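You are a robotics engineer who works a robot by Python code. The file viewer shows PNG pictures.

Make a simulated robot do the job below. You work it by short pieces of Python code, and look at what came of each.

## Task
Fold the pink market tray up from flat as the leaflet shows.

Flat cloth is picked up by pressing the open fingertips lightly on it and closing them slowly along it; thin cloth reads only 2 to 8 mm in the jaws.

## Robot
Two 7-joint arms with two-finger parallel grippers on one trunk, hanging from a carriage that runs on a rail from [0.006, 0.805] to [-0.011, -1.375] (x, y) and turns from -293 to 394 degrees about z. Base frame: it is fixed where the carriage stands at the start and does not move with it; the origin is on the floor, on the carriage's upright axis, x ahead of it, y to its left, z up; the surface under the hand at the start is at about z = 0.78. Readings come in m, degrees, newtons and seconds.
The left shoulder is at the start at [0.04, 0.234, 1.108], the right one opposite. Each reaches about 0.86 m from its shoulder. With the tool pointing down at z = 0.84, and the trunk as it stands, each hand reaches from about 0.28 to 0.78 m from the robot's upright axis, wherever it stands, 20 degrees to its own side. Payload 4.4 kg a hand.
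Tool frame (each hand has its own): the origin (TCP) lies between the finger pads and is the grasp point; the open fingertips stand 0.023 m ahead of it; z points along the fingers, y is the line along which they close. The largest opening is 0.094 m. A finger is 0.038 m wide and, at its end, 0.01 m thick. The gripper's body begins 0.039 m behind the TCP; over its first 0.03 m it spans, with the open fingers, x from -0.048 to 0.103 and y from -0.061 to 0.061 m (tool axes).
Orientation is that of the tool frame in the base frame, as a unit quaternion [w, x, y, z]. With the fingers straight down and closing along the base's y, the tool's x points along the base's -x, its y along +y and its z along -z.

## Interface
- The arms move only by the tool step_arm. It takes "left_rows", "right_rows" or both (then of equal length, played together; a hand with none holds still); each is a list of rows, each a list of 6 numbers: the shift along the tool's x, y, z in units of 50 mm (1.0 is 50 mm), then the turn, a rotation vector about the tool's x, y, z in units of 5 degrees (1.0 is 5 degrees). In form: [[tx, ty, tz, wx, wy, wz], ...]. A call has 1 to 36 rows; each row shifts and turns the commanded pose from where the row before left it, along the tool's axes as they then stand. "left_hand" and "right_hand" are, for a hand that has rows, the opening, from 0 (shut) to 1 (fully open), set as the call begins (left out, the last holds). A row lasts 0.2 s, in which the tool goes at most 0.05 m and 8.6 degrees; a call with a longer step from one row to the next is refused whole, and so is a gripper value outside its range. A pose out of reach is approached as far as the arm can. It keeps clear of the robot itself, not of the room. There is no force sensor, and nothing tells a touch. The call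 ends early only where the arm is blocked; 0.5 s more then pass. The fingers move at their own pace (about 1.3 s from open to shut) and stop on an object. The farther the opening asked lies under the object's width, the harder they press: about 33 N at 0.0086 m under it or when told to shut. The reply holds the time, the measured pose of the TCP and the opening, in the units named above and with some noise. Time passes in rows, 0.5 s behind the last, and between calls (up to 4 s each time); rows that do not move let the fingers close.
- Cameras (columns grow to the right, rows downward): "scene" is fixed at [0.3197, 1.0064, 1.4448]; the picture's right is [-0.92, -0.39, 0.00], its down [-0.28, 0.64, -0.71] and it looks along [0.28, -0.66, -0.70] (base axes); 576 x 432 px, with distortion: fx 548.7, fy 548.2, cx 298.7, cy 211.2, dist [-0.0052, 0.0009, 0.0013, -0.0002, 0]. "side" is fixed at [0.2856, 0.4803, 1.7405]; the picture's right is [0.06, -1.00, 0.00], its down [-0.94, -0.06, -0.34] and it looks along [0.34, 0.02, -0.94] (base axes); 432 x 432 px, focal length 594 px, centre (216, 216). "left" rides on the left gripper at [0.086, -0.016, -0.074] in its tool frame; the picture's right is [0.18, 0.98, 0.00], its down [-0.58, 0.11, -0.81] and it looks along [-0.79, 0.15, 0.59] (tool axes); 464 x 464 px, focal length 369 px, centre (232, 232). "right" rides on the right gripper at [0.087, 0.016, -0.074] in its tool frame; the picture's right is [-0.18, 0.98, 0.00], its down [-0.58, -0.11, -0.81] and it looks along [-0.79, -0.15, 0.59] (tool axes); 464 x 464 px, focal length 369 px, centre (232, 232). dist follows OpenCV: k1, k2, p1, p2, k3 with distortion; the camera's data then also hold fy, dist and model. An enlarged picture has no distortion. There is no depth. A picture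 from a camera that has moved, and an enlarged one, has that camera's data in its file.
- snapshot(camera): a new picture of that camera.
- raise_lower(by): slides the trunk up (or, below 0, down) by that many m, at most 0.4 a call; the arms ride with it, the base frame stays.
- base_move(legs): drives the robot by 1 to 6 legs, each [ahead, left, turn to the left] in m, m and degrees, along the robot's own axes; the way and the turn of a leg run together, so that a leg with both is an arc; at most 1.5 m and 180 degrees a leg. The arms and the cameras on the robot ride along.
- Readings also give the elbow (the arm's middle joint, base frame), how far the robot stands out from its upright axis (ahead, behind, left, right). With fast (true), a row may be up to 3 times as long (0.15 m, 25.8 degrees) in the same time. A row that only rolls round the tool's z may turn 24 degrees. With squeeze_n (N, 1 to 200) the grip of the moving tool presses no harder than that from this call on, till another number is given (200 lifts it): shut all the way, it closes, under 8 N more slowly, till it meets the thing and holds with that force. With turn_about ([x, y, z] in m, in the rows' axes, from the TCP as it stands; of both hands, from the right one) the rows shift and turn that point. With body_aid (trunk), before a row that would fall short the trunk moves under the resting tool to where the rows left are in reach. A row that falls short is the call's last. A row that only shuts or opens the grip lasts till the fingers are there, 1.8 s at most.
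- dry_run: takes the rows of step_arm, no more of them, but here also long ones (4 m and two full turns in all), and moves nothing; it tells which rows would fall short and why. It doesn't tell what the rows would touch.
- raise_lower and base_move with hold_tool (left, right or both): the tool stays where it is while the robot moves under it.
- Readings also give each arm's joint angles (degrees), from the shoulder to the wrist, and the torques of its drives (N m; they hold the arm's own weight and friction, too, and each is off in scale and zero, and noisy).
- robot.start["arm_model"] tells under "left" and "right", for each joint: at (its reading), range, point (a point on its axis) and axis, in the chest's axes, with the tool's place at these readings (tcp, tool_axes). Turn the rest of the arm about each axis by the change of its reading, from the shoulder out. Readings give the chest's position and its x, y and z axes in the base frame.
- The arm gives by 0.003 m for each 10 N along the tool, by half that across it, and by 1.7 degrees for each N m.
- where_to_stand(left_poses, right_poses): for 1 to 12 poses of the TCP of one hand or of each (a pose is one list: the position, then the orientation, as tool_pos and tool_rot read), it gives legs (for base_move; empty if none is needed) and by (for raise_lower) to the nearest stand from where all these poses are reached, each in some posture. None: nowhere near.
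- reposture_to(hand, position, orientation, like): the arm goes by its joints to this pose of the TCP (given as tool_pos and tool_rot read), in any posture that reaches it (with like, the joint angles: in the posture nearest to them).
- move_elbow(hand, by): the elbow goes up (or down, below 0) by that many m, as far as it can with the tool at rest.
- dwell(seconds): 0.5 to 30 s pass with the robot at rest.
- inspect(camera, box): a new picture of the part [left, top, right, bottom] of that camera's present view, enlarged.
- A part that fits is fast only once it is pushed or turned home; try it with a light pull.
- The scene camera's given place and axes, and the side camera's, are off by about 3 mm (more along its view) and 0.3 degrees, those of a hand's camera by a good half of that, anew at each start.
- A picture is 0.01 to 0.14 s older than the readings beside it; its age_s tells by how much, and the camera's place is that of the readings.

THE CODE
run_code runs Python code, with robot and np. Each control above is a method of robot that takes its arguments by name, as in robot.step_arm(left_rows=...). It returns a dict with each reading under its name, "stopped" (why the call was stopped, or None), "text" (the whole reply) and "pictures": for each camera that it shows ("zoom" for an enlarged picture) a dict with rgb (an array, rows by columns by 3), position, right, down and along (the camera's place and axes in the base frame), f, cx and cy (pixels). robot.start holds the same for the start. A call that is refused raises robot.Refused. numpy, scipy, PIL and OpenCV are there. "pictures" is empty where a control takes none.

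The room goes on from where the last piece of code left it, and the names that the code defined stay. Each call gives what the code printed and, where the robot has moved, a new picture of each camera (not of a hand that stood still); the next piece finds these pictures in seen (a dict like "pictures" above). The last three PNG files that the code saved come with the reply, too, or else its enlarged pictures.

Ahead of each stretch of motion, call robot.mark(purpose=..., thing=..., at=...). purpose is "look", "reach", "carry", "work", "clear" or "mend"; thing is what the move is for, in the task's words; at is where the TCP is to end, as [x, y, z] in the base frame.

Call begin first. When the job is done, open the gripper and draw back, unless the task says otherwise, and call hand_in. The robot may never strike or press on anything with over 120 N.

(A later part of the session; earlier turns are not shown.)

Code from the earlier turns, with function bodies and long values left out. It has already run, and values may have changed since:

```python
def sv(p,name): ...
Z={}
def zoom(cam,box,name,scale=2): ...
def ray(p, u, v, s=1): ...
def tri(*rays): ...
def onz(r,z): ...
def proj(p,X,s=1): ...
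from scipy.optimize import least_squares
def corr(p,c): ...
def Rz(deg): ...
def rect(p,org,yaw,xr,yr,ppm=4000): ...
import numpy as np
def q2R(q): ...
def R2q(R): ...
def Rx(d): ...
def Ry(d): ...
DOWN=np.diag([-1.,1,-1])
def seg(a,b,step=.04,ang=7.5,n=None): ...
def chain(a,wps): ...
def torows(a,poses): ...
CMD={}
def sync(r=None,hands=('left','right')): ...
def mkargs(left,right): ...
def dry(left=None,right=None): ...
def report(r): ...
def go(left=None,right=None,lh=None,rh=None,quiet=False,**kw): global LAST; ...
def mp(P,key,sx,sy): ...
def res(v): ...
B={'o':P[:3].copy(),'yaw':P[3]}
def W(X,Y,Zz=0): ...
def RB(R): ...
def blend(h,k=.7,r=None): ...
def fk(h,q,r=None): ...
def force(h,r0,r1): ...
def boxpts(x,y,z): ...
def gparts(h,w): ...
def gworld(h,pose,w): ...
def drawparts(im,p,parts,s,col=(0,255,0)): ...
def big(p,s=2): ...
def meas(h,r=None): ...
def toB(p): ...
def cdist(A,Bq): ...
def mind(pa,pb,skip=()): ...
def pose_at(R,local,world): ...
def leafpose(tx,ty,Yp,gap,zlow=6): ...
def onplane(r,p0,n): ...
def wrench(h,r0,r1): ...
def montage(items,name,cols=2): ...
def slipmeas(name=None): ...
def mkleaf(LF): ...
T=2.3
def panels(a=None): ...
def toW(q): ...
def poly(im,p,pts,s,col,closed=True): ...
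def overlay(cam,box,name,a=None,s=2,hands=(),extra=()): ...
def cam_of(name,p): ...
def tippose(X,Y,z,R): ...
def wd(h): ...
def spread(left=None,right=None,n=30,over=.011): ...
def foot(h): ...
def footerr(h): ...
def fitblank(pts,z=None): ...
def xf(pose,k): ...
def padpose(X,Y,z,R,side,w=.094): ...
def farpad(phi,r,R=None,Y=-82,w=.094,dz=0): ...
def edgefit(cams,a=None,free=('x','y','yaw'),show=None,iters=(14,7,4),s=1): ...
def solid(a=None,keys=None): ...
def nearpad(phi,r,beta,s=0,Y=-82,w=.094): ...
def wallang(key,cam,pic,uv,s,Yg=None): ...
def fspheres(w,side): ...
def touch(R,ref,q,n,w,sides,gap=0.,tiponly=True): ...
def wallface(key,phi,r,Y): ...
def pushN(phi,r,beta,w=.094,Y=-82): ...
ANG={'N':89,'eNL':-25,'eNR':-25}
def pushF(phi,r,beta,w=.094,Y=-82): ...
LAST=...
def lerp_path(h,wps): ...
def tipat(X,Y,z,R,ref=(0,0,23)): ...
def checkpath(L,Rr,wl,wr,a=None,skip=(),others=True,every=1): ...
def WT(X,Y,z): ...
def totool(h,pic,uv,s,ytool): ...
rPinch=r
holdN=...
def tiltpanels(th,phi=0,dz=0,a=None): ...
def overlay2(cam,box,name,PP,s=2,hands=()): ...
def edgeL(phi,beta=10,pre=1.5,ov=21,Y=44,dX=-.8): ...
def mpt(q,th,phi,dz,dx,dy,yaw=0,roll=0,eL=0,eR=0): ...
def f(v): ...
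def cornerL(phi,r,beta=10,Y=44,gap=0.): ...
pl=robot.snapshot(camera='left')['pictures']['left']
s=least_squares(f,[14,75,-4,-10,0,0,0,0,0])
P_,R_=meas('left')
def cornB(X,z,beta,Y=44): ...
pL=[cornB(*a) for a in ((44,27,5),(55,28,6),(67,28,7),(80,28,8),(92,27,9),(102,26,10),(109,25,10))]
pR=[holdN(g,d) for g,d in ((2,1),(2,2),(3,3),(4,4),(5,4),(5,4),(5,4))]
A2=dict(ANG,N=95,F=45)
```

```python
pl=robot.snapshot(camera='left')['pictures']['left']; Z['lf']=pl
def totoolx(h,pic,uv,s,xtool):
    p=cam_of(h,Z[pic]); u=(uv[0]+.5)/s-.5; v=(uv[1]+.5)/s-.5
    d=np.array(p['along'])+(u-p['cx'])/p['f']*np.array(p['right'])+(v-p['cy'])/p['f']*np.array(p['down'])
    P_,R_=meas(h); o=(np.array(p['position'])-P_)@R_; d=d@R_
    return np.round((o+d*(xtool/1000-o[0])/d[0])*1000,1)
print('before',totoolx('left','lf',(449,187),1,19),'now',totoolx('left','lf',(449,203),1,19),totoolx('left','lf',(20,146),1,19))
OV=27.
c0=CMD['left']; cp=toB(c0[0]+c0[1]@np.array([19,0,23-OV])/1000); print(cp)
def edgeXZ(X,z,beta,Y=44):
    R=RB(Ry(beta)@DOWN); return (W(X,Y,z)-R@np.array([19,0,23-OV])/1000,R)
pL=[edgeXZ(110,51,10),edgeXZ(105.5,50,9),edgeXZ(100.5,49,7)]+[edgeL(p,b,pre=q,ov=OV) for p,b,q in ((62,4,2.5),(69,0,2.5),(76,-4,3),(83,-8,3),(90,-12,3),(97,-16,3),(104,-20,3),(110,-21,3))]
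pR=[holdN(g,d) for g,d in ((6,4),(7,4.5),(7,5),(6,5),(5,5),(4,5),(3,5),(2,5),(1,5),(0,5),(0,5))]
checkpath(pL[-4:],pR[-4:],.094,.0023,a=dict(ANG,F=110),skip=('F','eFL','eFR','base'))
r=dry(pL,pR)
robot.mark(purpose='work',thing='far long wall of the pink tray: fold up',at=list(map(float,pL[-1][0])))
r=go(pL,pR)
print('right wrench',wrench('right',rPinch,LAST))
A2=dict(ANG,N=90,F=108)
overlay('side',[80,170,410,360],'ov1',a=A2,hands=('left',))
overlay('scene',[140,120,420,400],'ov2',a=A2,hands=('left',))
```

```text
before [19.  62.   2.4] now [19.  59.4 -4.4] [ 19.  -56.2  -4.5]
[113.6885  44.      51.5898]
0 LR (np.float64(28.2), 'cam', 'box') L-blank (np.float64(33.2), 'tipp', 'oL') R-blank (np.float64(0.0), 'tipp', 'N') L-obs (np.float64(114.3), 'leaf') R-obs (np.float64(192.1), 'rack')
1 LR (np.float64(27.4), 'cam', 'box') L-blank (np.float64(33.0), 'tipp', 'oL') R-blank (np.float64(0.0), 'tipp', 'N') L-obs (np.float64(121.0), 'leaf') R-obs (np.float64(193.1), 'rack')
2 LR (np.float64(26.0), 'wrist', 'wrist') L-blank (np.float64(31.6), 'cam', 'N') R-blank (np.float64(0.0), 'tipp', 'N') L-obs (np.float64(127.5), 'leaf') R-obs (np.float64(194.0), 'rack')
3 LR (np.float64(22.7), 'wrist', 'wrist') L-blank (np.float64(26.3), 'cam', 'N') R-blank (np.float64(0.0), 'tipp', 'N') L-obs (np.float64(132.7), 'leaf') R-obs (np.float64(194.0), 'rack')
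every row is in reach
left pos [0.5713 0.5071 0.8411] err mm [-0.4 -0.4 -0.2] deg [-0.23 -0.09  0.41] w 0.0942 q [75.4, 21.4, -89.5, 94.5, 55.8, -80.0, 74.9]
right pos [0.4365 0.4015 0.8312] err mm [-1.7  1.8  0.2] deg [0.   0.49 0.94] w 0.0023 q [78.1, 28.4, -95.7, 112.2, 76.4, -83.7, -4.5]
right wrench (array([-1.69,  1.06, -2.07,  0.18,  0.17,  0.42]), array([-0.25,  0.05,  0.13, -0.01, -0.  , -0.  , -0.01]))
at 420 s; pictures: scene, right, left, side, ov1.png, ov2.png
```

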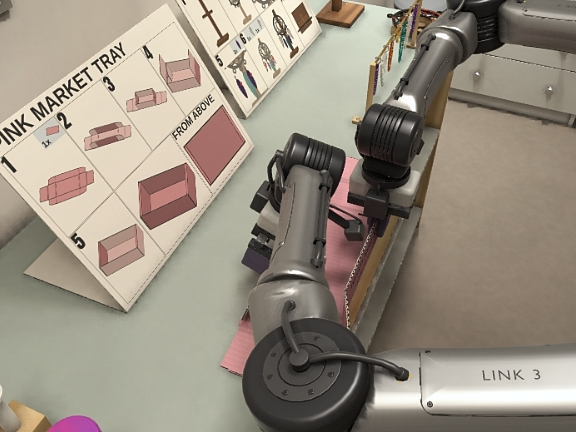

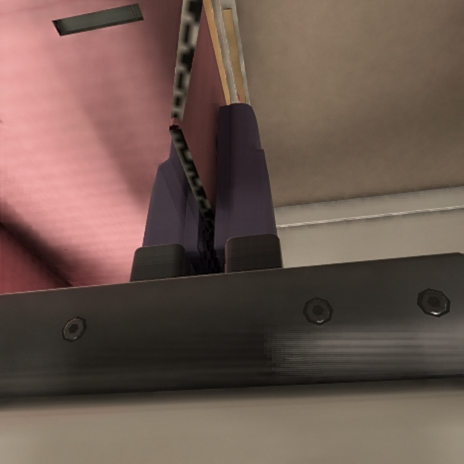

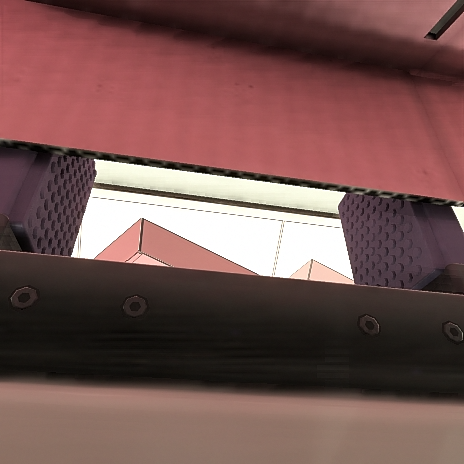

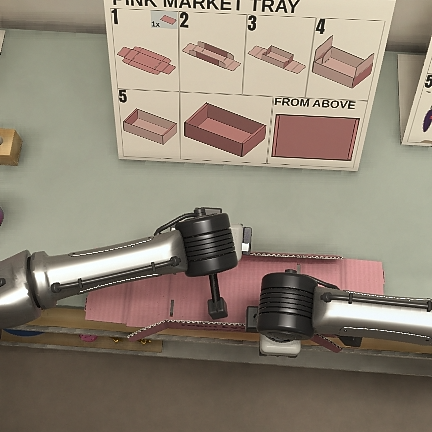

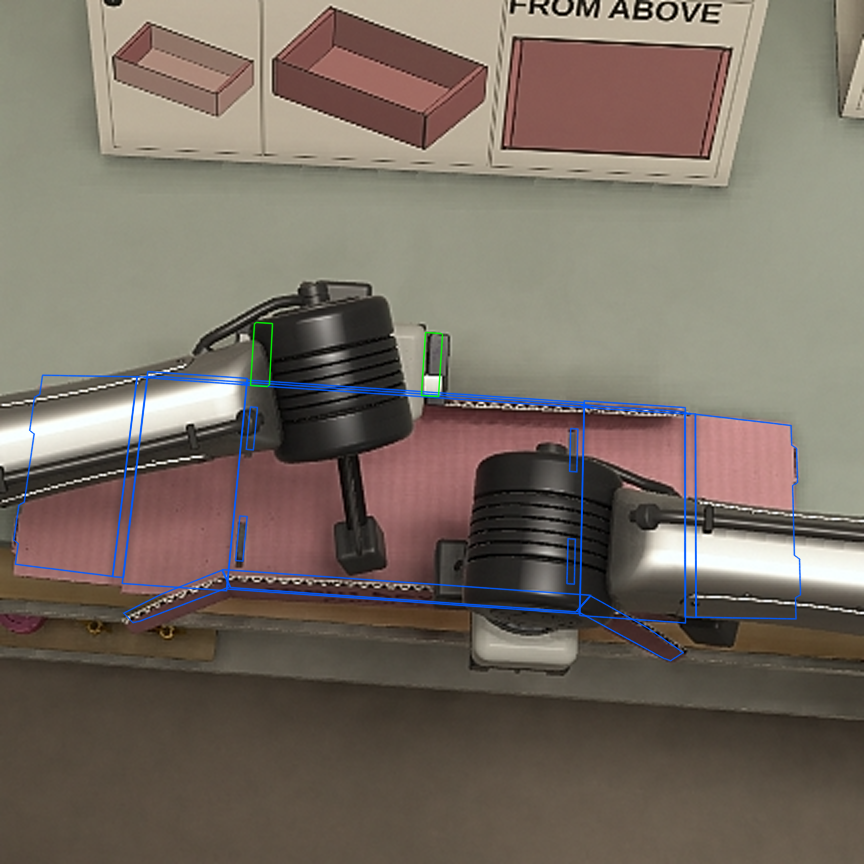

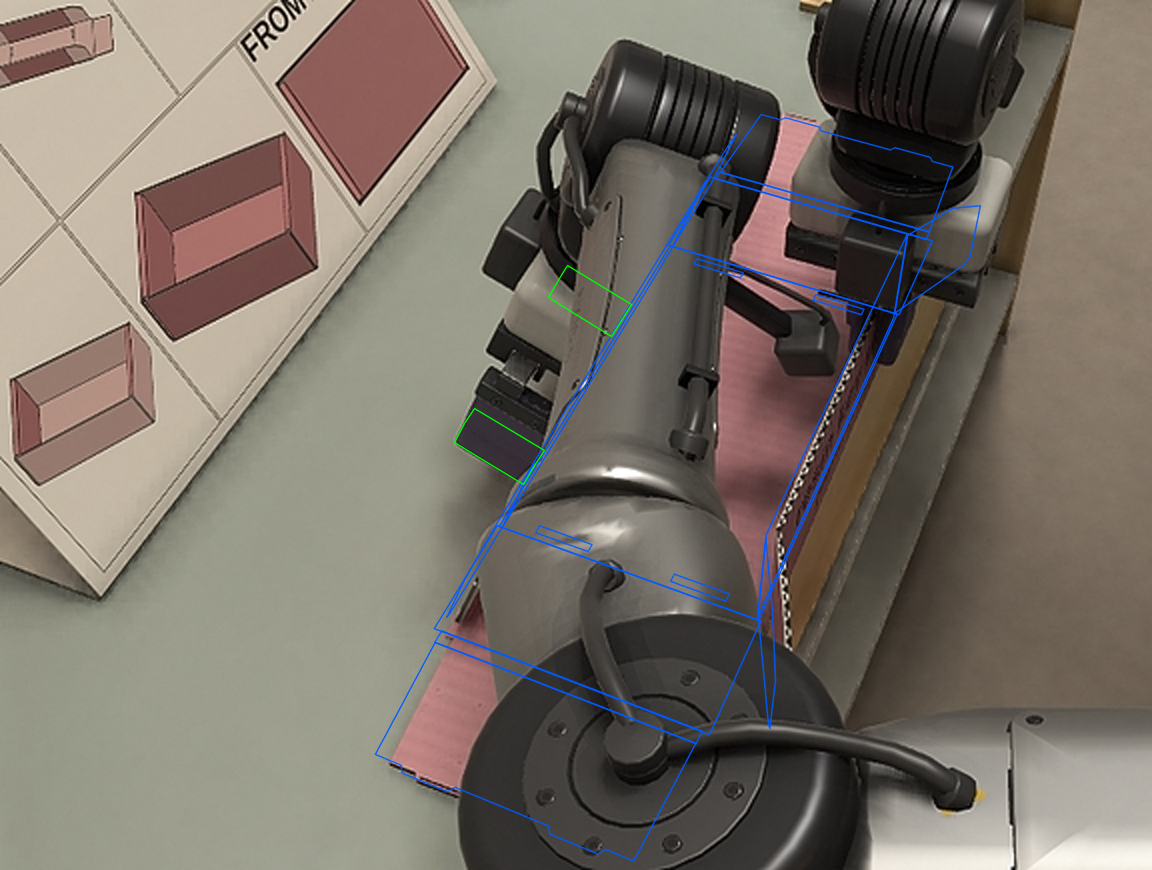

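```python
def cornerL(phi,r,beta=10,Y=44,gap=0.,dX=-3.5):
    q,n=wallface('F',phi,r,Y); q=q+Rz(B['yaw'])@np.array([dX/1000,0,0])
    return touch(RB(Ry(beta)@DOWN),(19,0,23),q,n,.094,(1,-1),gap=gap)
print(toB(CMD['left'][0]+CMD['left'][1]@np.array([19,0,23])/1000))
pL=[cornerL(p,r_,b,dX=d) for p,r_,b,d in ((116,35.5,-21,-2),(122,35.5,-20,-3),(128,35.5,-18,-4),(133,35.5,-16,-4.5),(137,35.5,-14,-5),(139,35.5,-13,-5))]
print([np.round(toB(p[0]+p[1]@np.array([19,0,23])/1000),1) for p in pL])
pR=[holdN(0,d) for d in (5,5,5,5,4.5,4.5)]
checkpath(pL,pR,.094,.0023,a=dict(ANG,F=139,N=90),skip=('F','eFL','eFR','base'))
robot.mark(purpose='work',thing='far long wall of the pink tray: overbend so it keeps its fold',at=list(map(float,pL[-1][0])))
r=go(pL,pR)
print('right wrench',wrench('right',rPinch,LAST))
A2=dict(ANG,N=90,F=139)
overlay('side',[190,220,400,360],'ov1',a=A2,hands=('left',))
overlay('scene',[140,120,420,400],'ov2',a=A2,hands=('left',))
```

```text
[56.338  44.     30.1363]
[array([50. , 44. , 31.1]), array([45.3, 44. , 29.2]), array([41. , 44. , 26.8]), array([38. , 44. , 24.7]), array([35.7, 44. , 23. ]), array([34.9, 44. , 22. ])]
0 LR (np.float64(19.5), 'wrist', 'wrist') L-blank (np.float64(25.2), 'cam', 'N') R-blank (np.float64(0.0), 'tipp', 'N') L-obs (np.float64(139.1), 'leaf') R-obs (np.float64(194.0), 'rack')
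1 LR (np.float64(19.0), 'wrist', 'wrist') L-blank (np.float64(24.1), 'cam', 'N') R-blank (np.float64(0.0), 'tipp', 'N') L-obs (np.float64(142.6), 'leaf') R-obs (np.float64(194.0), 'rack')
2 LR (np.float64(19.9), 'wrist', 'wrist') L-blank (np.float64(24.5), 'cam', 'N') R-blank (np.float64(0.0), 'tipp', 'N') L-obs (np.float64(145.5), 'leaf') R-obs (np.float64(194.0), 'rack')
3 LR (np.float64(21.4), 'wrist', 'wrist') L-blank (np.float64(25.4), 'cam', 'N') R-blank (np.float64(0.0), 'tipp', 'N') L-obs (np.float64(147.2), 'leaf') R-obs (np.float64(194.0), 'rack')
4 LR (np.float64(23.0), 'wrist', 'wrist') L-blank (np.float64(23.9), 'tipp', 'oL') R-blank (np.float64(0.0), 'tipp', 'N') L-obs (np.float64(148.4), 'leaf') R-obs (np.float64(194.0), 'rack')
5 LR (np.float64(24.0), 'wrist', 'wrist') L-blank (np.float64(23.0), 'tipp', 'oL') R-blank (np.float64(0.0), 'tipp', 'N') L-obs (np.float64(148.8), 'leaf') R-obs (np.float64(194.0), 'rack')
left pos [0.556  0.5089 0.8349] err mm [1.9 1.3 3.3] deg [-0.58 -0.44  0.5 ] w 0.0935 q [75.0, 21.2, -89.0, 93.5, 63.0, -81.9, 73.2]
right pos [0.437  0.4009 0.8297] err mm [-1.2  1.2 -0.8] deg [0.17 0.81 0.94] w 0.0025 q [77.8, 28.6, -95.8, 112.0, 76.5, -83.4, -5.0]
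right wrench (array([-8.78, -3.34, -3.16,  0.38, -0.37,  0.41]), array([ 0.37,  0.04, -0.2 ,  0.05,  0.  ,  0.01, -0.  ]))
at 422 s; pictures: scene, left, side, ov1.png, ov2.png
```

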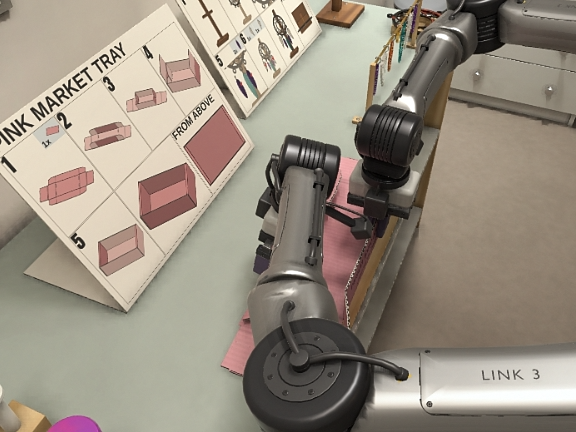

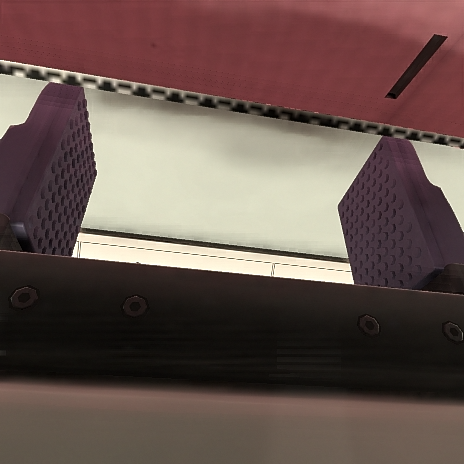

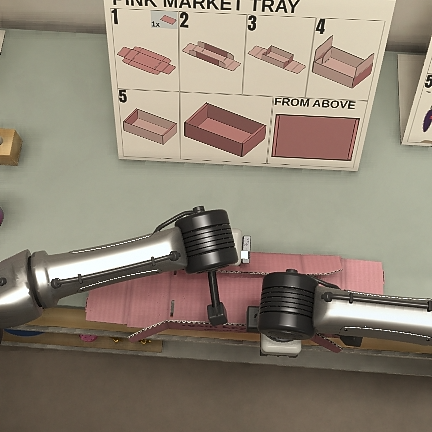

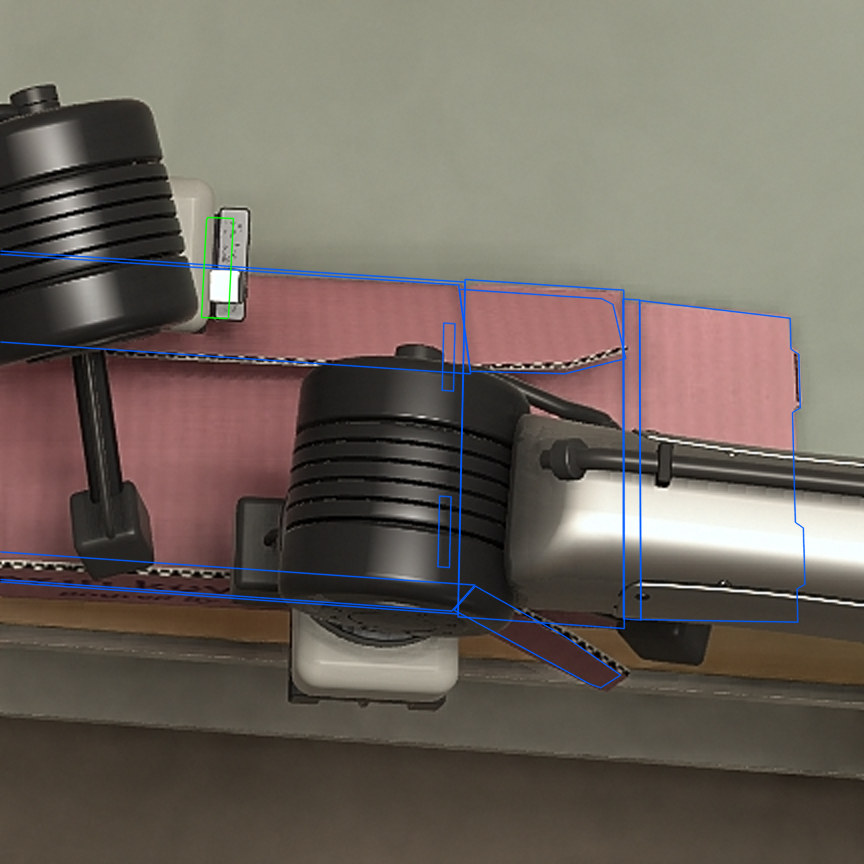

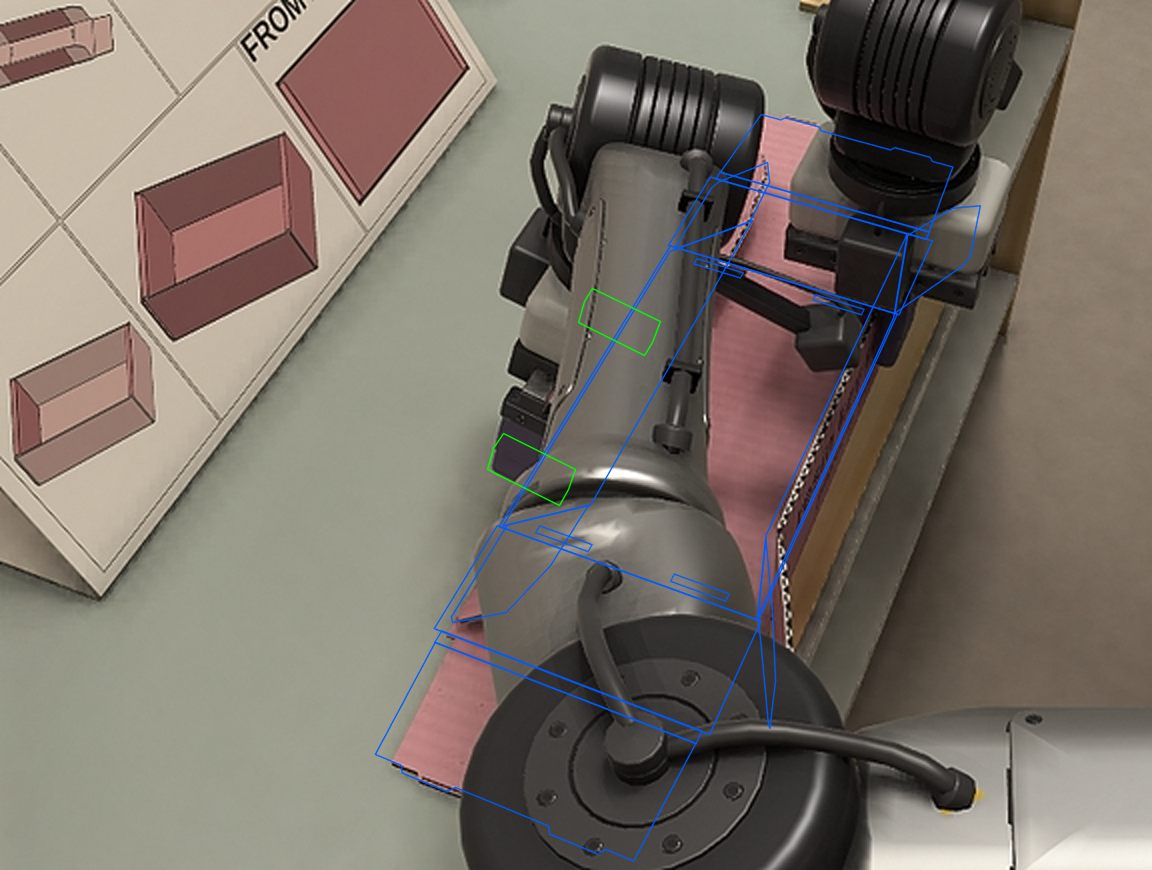

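```python
pL=[cornerL(p,r_,b,dX=d) for p,r_,b,d in ((142,35.5,-12,-5),(145,35.5,-11,-5),(148,35.5,-10,-5))]
robot.mark(purpose='work',thing='far long wall of the pink tray: overbend so it keeps its fold',at=list(map(float,pL[-1][0])))
r=go(pL,None)
print('right wrench',wrench('right',rPinch,LAST))
overlay('side',[190,220,400,360],'ov1',a=dict(ANG,N=90,F=144),hands=('left',))
r=robot.dwell(seconds=5); LAST=r
print('right wrench',wrench('right',rPinch,LAST)); report(r)
overlay('side',[190,220,400,360],'ov2',a=dict(ANG,N=90,F=144),hands=('left',))
```

```text
left pos [0.5561 0.5066 0.8323] err mm [ 3.9 -1.   5.9] deg [-0.58 -0.67  0.51] w 0.0935 q [74.7, 20.6, -88.4, 91.7, 65.7, -82.6, 71.5]
right pos [0.4365 0.4015 0.8289] err mm [-1.7  1.8 -1.6] deg [0.08 0.89 0.94] w 0.0025 q [77.7, 28.5, -95.8, 112.0, 76.5, -83.4, -4.9]
right wrench (array([-10.61,  -4.35,  -3.74,   0.54,  -0.49,   0.31]), array([ 0.59,  0.06, -0.32,  0.07,  0.  ,  0.02,  0.  ]))
right wrench (array([-8.83, -2.25, -1.9 ,  0.44, -0.33,  0.28]), array([-0.44,  0.13,  0.22,  0.05, -0.01, -0.01, -0.  ]))
left pos [0.5538 0.5061 0.8309] err mm [ 1.6 -1.5  4.5] deg [-0.58 -0.55  0.51] w 0.0935 q [74.7, 20.6, -88.4, 91.8, 65.8, -82.7, 71.5]
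right pos [0.4363 0.4016 0.8291] err mm [-1.9  1.9 -1.4] deg [0.08 0.89 0.94] w 0.0025 q [77.8, 28.5, -95.8, 111.9, 76.5, -83.4, -4.9]
at 428 s; pictures: scene, left, side, ov1.png, ov2.png
```

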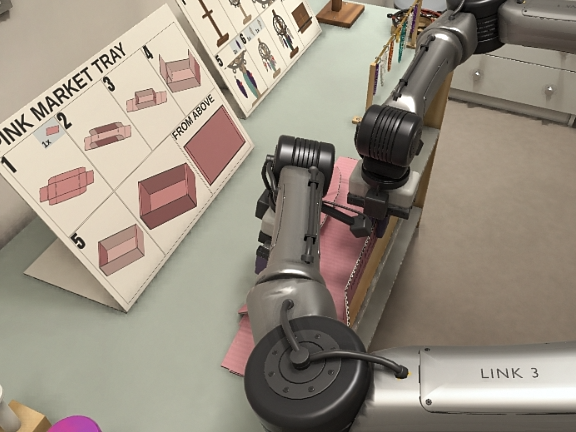

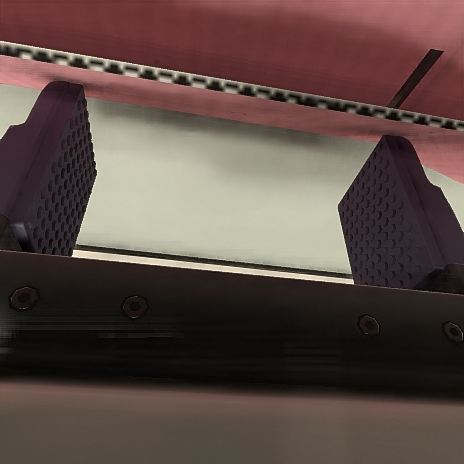

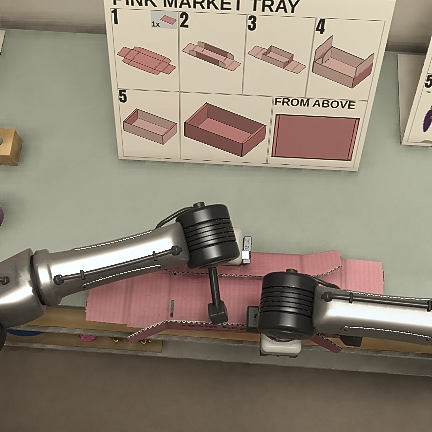

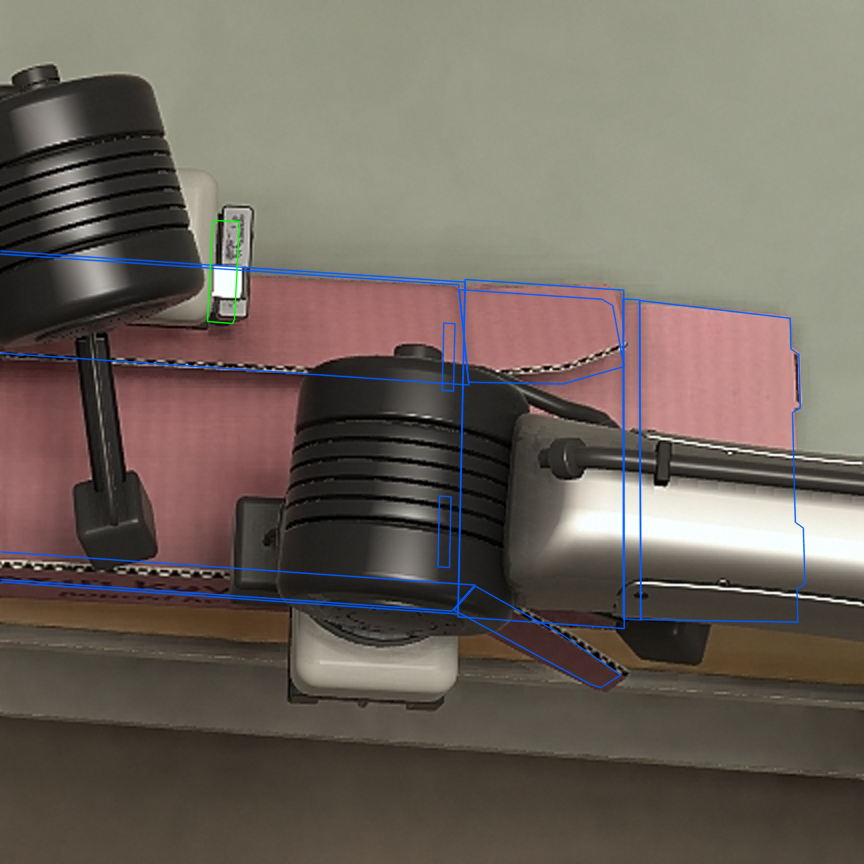

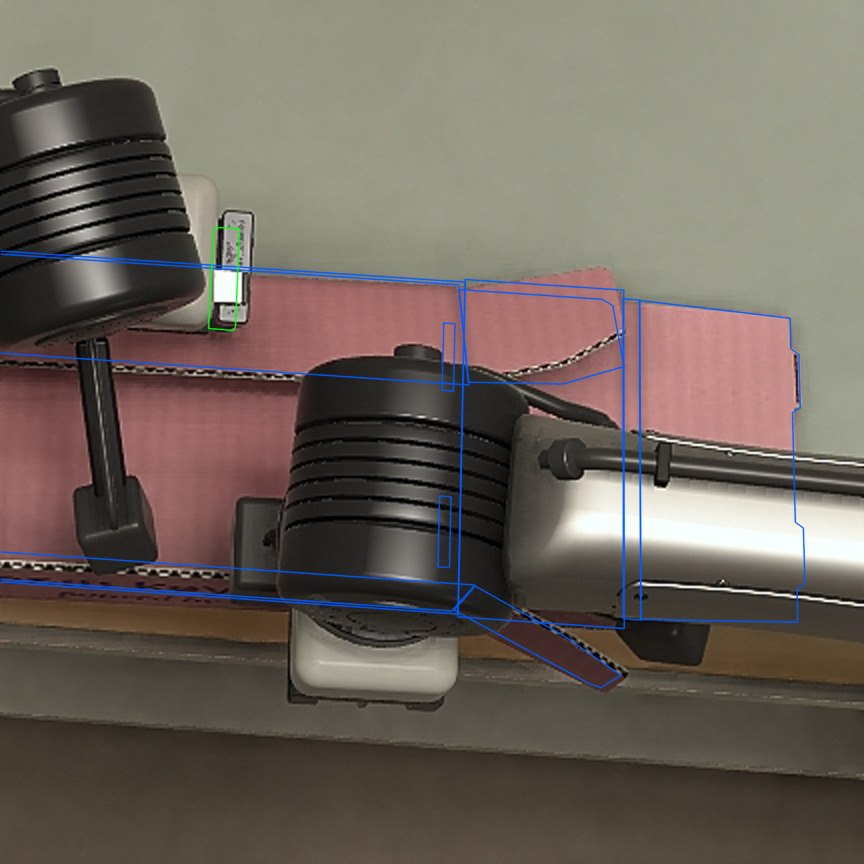

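```python
pL=[cornB(*a) for a in ((38,25,-10),(47,31,-9),(58,36,-7),(70,39,-4),(82,41,-2,48),(94,42,0,56))]
pR=[holdN(0,d) for d in (4.5,4,3,2,1.2,.8)]
robot.mark(purpose='clear',thing='far long wall of the pink tray',at=list(map(float,pL[-1][0])))
r=go(pL,pR)
ANG.update(F=87,eFL=-28,eFR=-28,N=90)
overlay('side',[80,200,400,360],'ov1',a=ANG,hands=('left',))
overlay('scene',[140,120,420,400],'ov2',a=ANG,hands=('left',))
```

```text
left pos [0.6176 0.5223 0.848 ] err mm [-1.3  3.2  0.1] deg [-0.11  0.23  0.34] w 0.0935 q [76.9, 14.4, -84.5, 69.1, 77.6, -87.5, 53.3]
right pos [0.4387 0.4026 0.8276] err mm [0.5 2.9 0.8] deg [ 0.08 -0.08  0.05] w 0.0023 q [77.7, 28.4, -95.9, 111.8, 75.6, -83.2, -4.0]
at 429 s; pictures: scene, left, side, ov1.png, ov2.png
```

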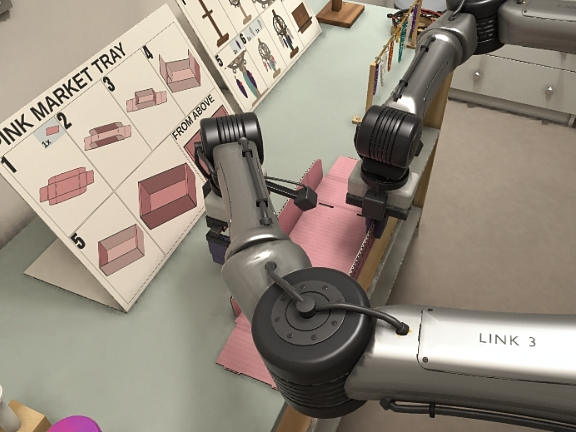

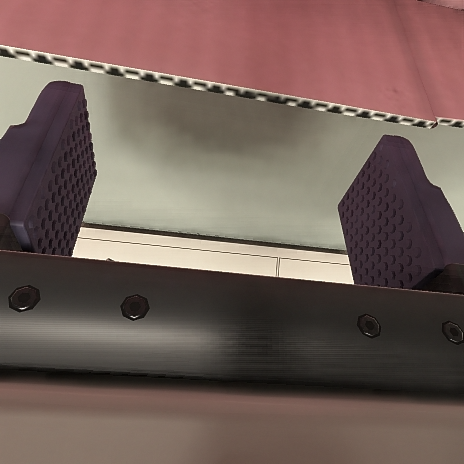

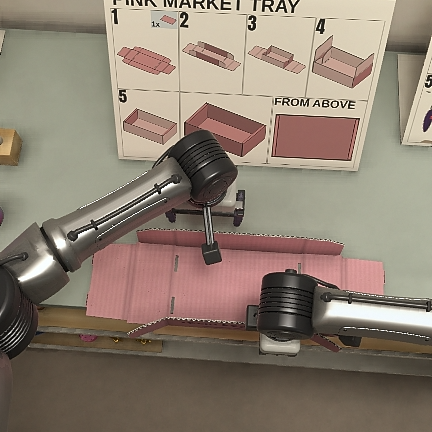

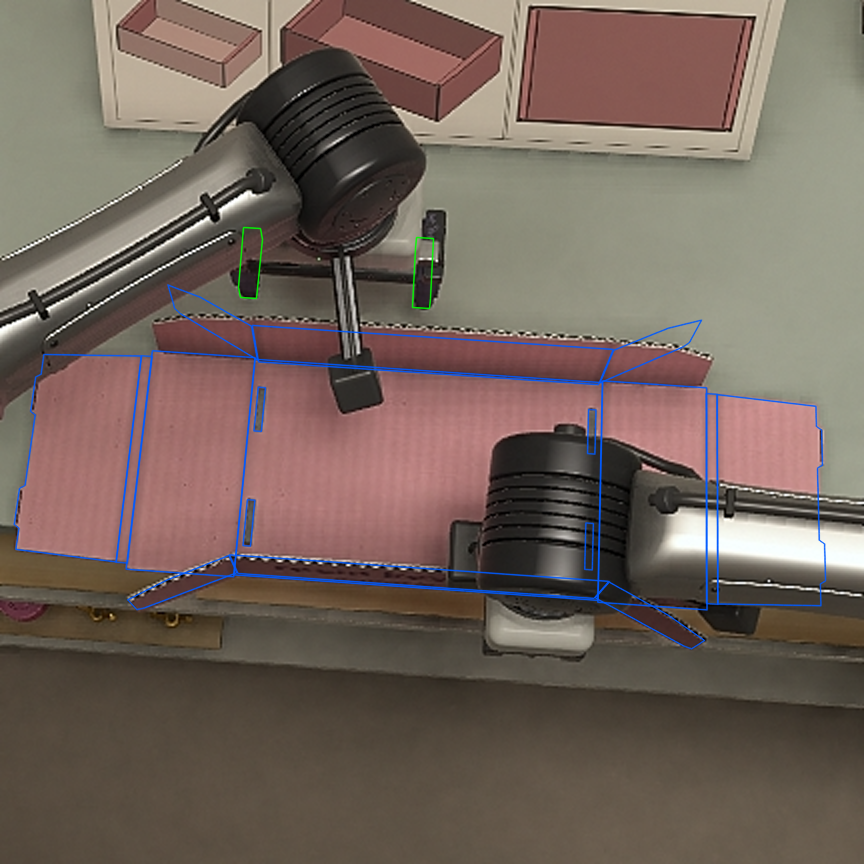

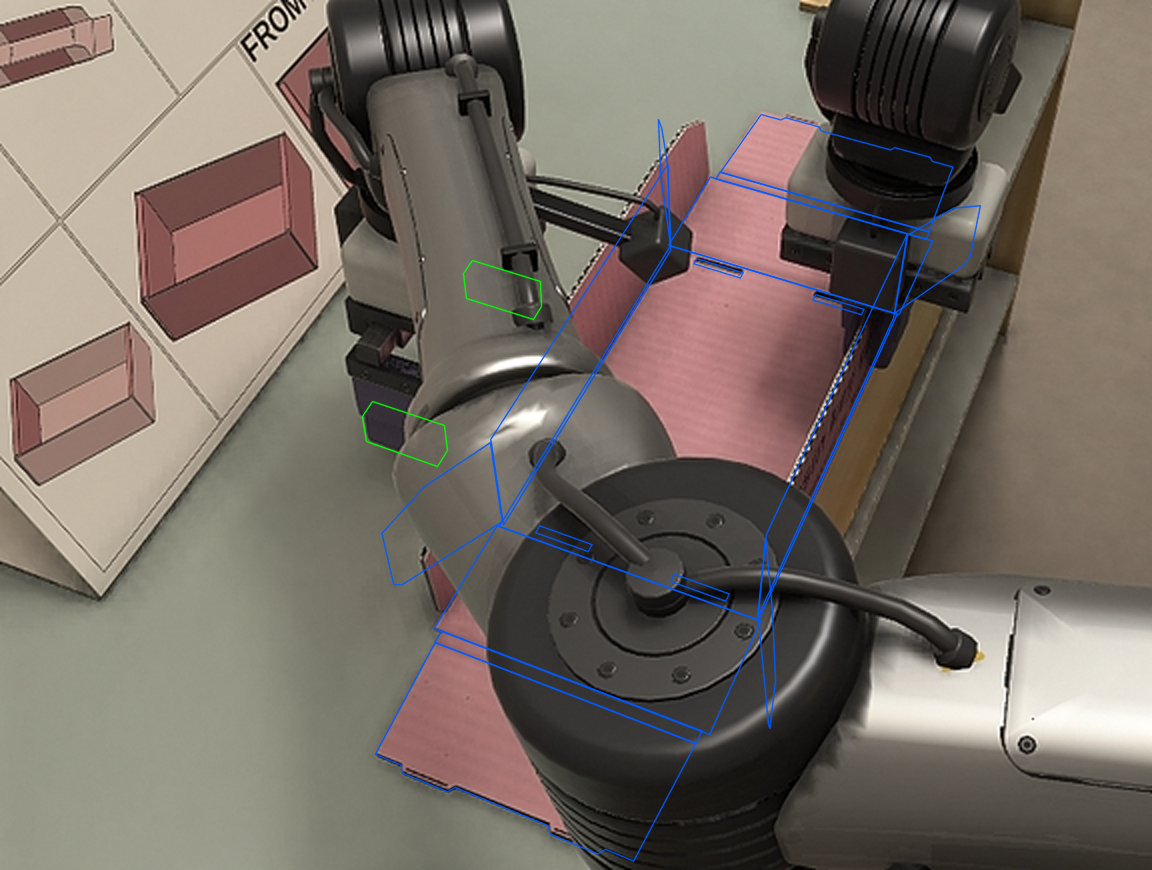

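```python
for F in (80,82,84):
    PP=panels(dict(ANG,F=F,eFL=0,eFR=0))
    print(F, np.round(proj(cam_of('side',Z['ov1']),toW(PP['F'][[1,2]]),2),1).ravel(), np.round(proj(cam_of('scene',Z['ov2']),toW(PP['eFR'][[3,4]]),2),1).ravel())
ANG.update(F=82,eFL=0,eFR=0)
overlay('side',[110,215,230,350],'s3',a=ANG)
overlay('left',[0,0,464,464],'s4',a=ANG,s=2,hands=('left',))
zoom('side',[145,300,185,340],'s5',2)
```

```text
80 [253.  313.  612.8 336.8] [700.5 121.6 680.8 128.6]
82 [252.7 316.3 612.8 340.2] [703.1 122.  684.1 129.2]
84 [252.3 319.7 612.8 343.7] [705.7 122.5 687.5 129.8]
at 429 s; pictures: s3.png, s4.png, s5.png
```

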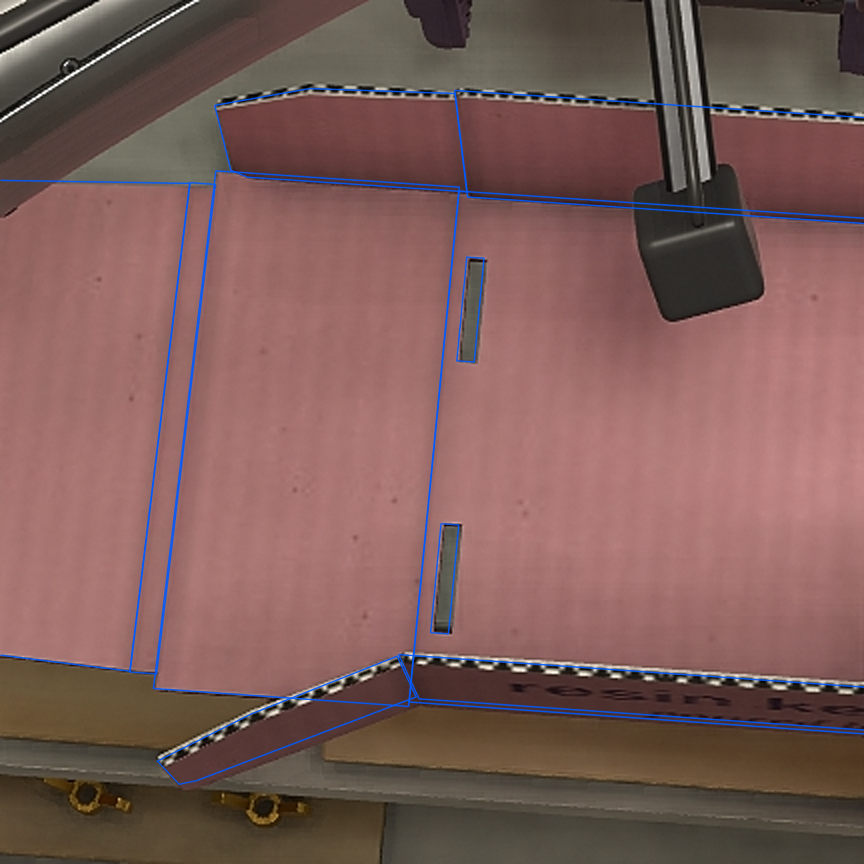

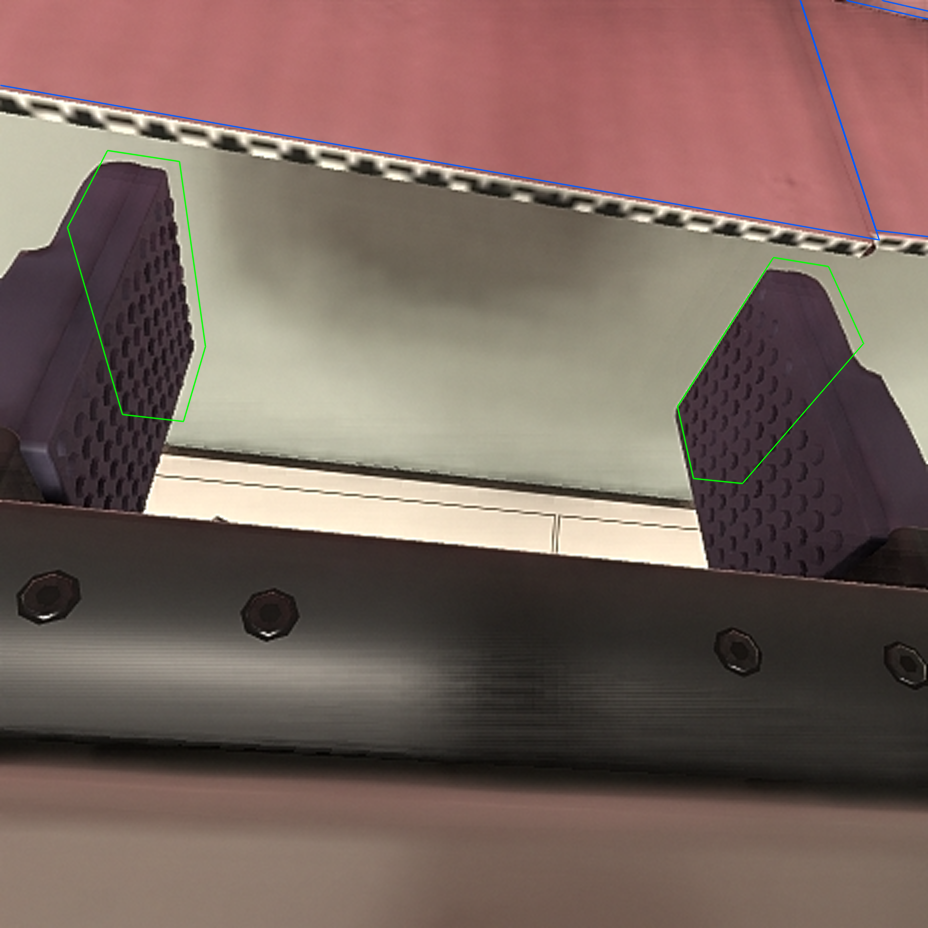

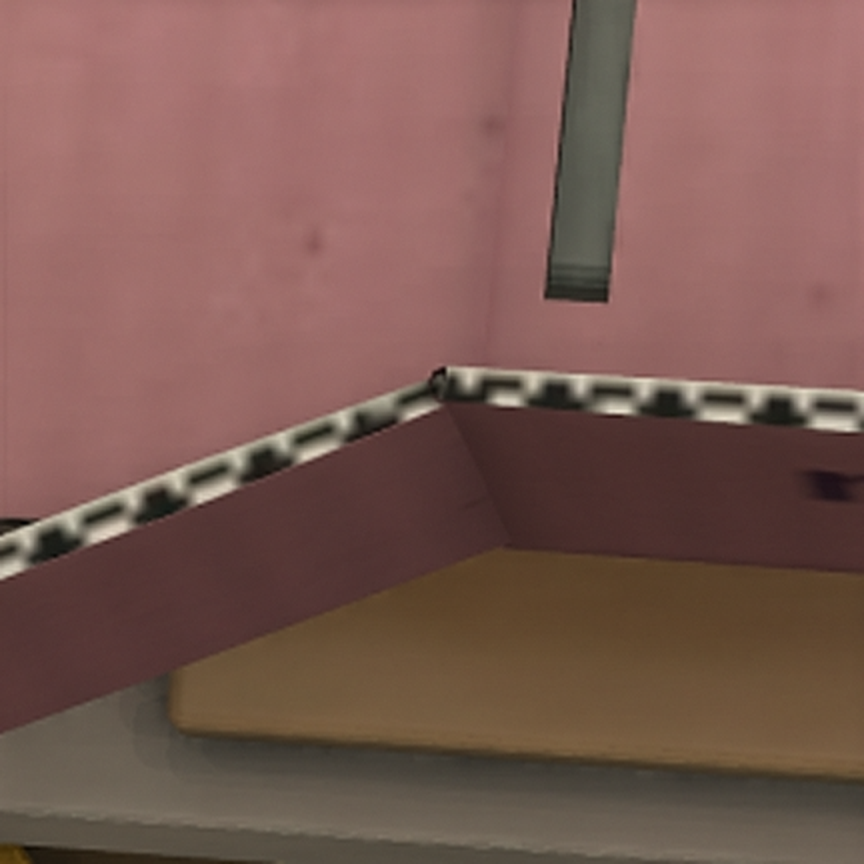

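```python
blend('left',.7)
pL=[cornerL(p,r_,b,dX=d,Y=46) for p,r_,b,d in ((80,50,0,0),(92,50,-2,0),(104,49.5,-4,-1),(116,49,-6,-2),(127,49,-7,-3),(137,49,-7,-3.5),(144,49,-7,-4),(148,49,-7,-4),(151,49,-7,-4))]
pR=[holdN(0,d) for d in (1.5,2.5,3,3.5,3.5,3.5,3.5,3.5,3.5)]
checkpath(pL[-2:],pR[-2:],.094,.0023,a=dict(ANG,F=149,N=90),skip=('F','eFL','eFR','base'))
robot.mark(purpose='work',thing='far long wall of the pink tray: overbend so it stands upright',at=list(map(float,pL[-1][0])))
r=go(pL,pR)
r=robot.dwell(seconds=2); LAST=r
print('right wrench',wrench('right',rPinch,LAST)); report(r)
overlay('side',[190,220,400,360],'ov2',a=dict(ANG,N=90,F=148),hands=('left',))
```

```text
0 LR (np.float64(26.1), 'wrist', 'wrist') L-blank (np.float64(25.2), 'tipp', 'oL') R-blank (np.float64(0.0), 'tipp', 'N') L-obs (np.float64(161.4), 'leaf') R-obs (np.float64(194.0), 'rack')
1 LR (np.float64(25.9), 'wrist', 'wrist') L-blank (np.float64(23.1), 'tipp', 'oL') R-blank (np.float64(0.0), 'tipp', 'N') L-obs (np.float64(162.3), 'leaf') R-obs (np.float64(194.0), 'rack')
left pos [0.5478 0.5091 0.8371] err mm [ 6.  -0.6  6.5] deg [-0.56 -0.79  0.19] w 0.0935 q [74.5, 21.0, -87.2, 92.4, 68.4, -84.6, 70.8]
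right pos [0.4372 0.4024 0.8257] err mm [-1.   2.7 -3.8] deg [0.   0.97 0.77] w 0.0026 q [77.5, 28.4, -96.0, 111.8, 76.3, -83.2, -4.8]
right wrench (array([-9.83, -3.65, -4.65,  0.66, -0.36,  0.3 ]), array([ 0.11,  0.12, -0.07,  0.06, -0.  ,  0.01, -0.  ]))
left pos [0.5443 0.5101 0.8356] err mm [2.5 0.4 5. ] deg [-0.56 -0.45  0.19] w 0.0935 q [74.4, 21.0, -87.4, 92.4, 68.4, -84.6, 70.8]
right pos [0.4371 0.4017 0.8263] err mm [-1.1  2.  -3.2] deg [-0.08  0.89  0.77] w 0.0026 q [77.5, 28.4, -95.9, 111.8, 76.3, -83.3, -4.7]
at 434 s; pictures: scene, left, side, ov2.png
```

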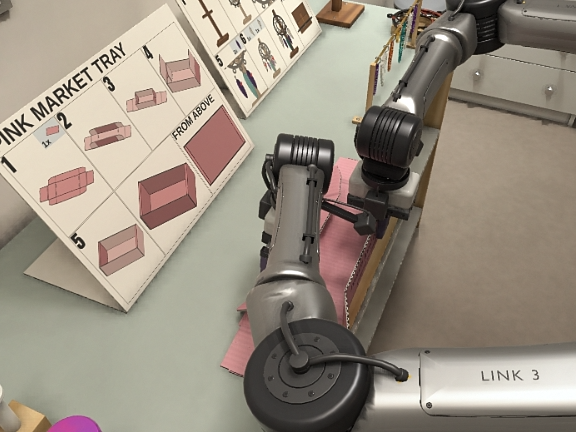

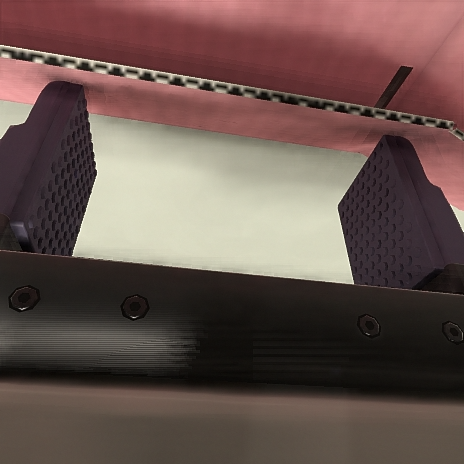

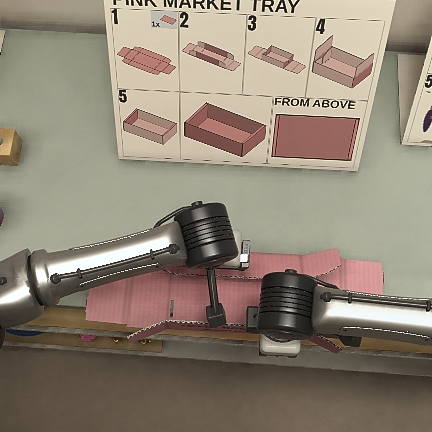

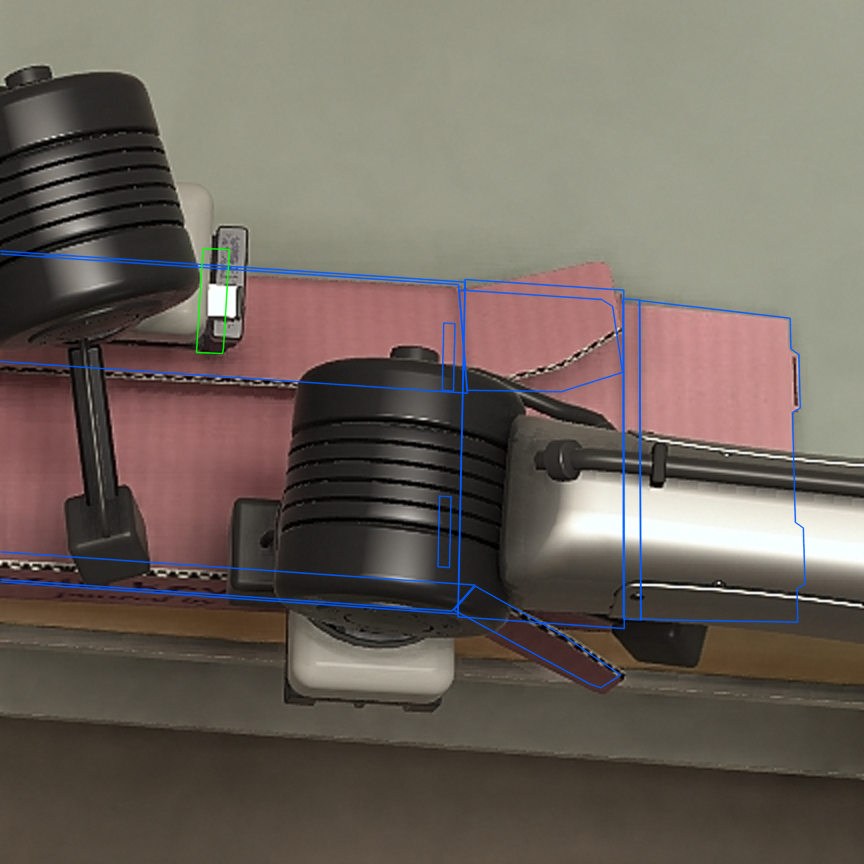

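```python
r=robot.dwell(seconds=3); LAST=r
overlay('side',[190,220,400,360],'ov2',a=dict(ANG,N=90,F=148),hands=('left',))
pL=[cornB(*a) for a in ((27,30,-7,46),(37,38,-6,46),(50,45,-5,46),(65,49,-3,48),(82,49,-1,56),(98,46,0,76),(108,40,0,104),(112,30,0,134),(112,20,0,156),(112,15,0,162))]
pR=[holdN(0,d) for d in (3.5,3,2.5,1.8,1.2,.6)]
robot.mark(purpose='reach',thing='far left ear of the pink tray',at=list(map(float,pL[-1][0])))
r=go(pL,pR,lh=0.0)
ANG.update(F=87,eFL=-10,eFR=-10,N=90)
overlay('side',[80,200,400,360],'ov1',a=ANG,hands=('left',))
overlay('left',[0,0,464,464],'s4',a=ANG,s=2,hands=('left',))
```

```text
left pos [0.6378 0.6249 0.8184] err mm [ 0.  -0.1 -2.5] deg [-0.   -0.23  0.11] w 0.0 q [75.7, 23.8, -86.0, 68.0, 78.3, -83.4, 43.1]
right pos [0.4388 0.4029 0.8265] err mm [ 0.6  3.2 -0.1] deg [0.16 0.16 0.13] w 0.0022 q [77.8, 28.3, -95.7, 111.9, 75.7, -83.4, -3.9]
at 440 s; pictures: scene, left, side, ov2.png, ov1.png, s4.png
```

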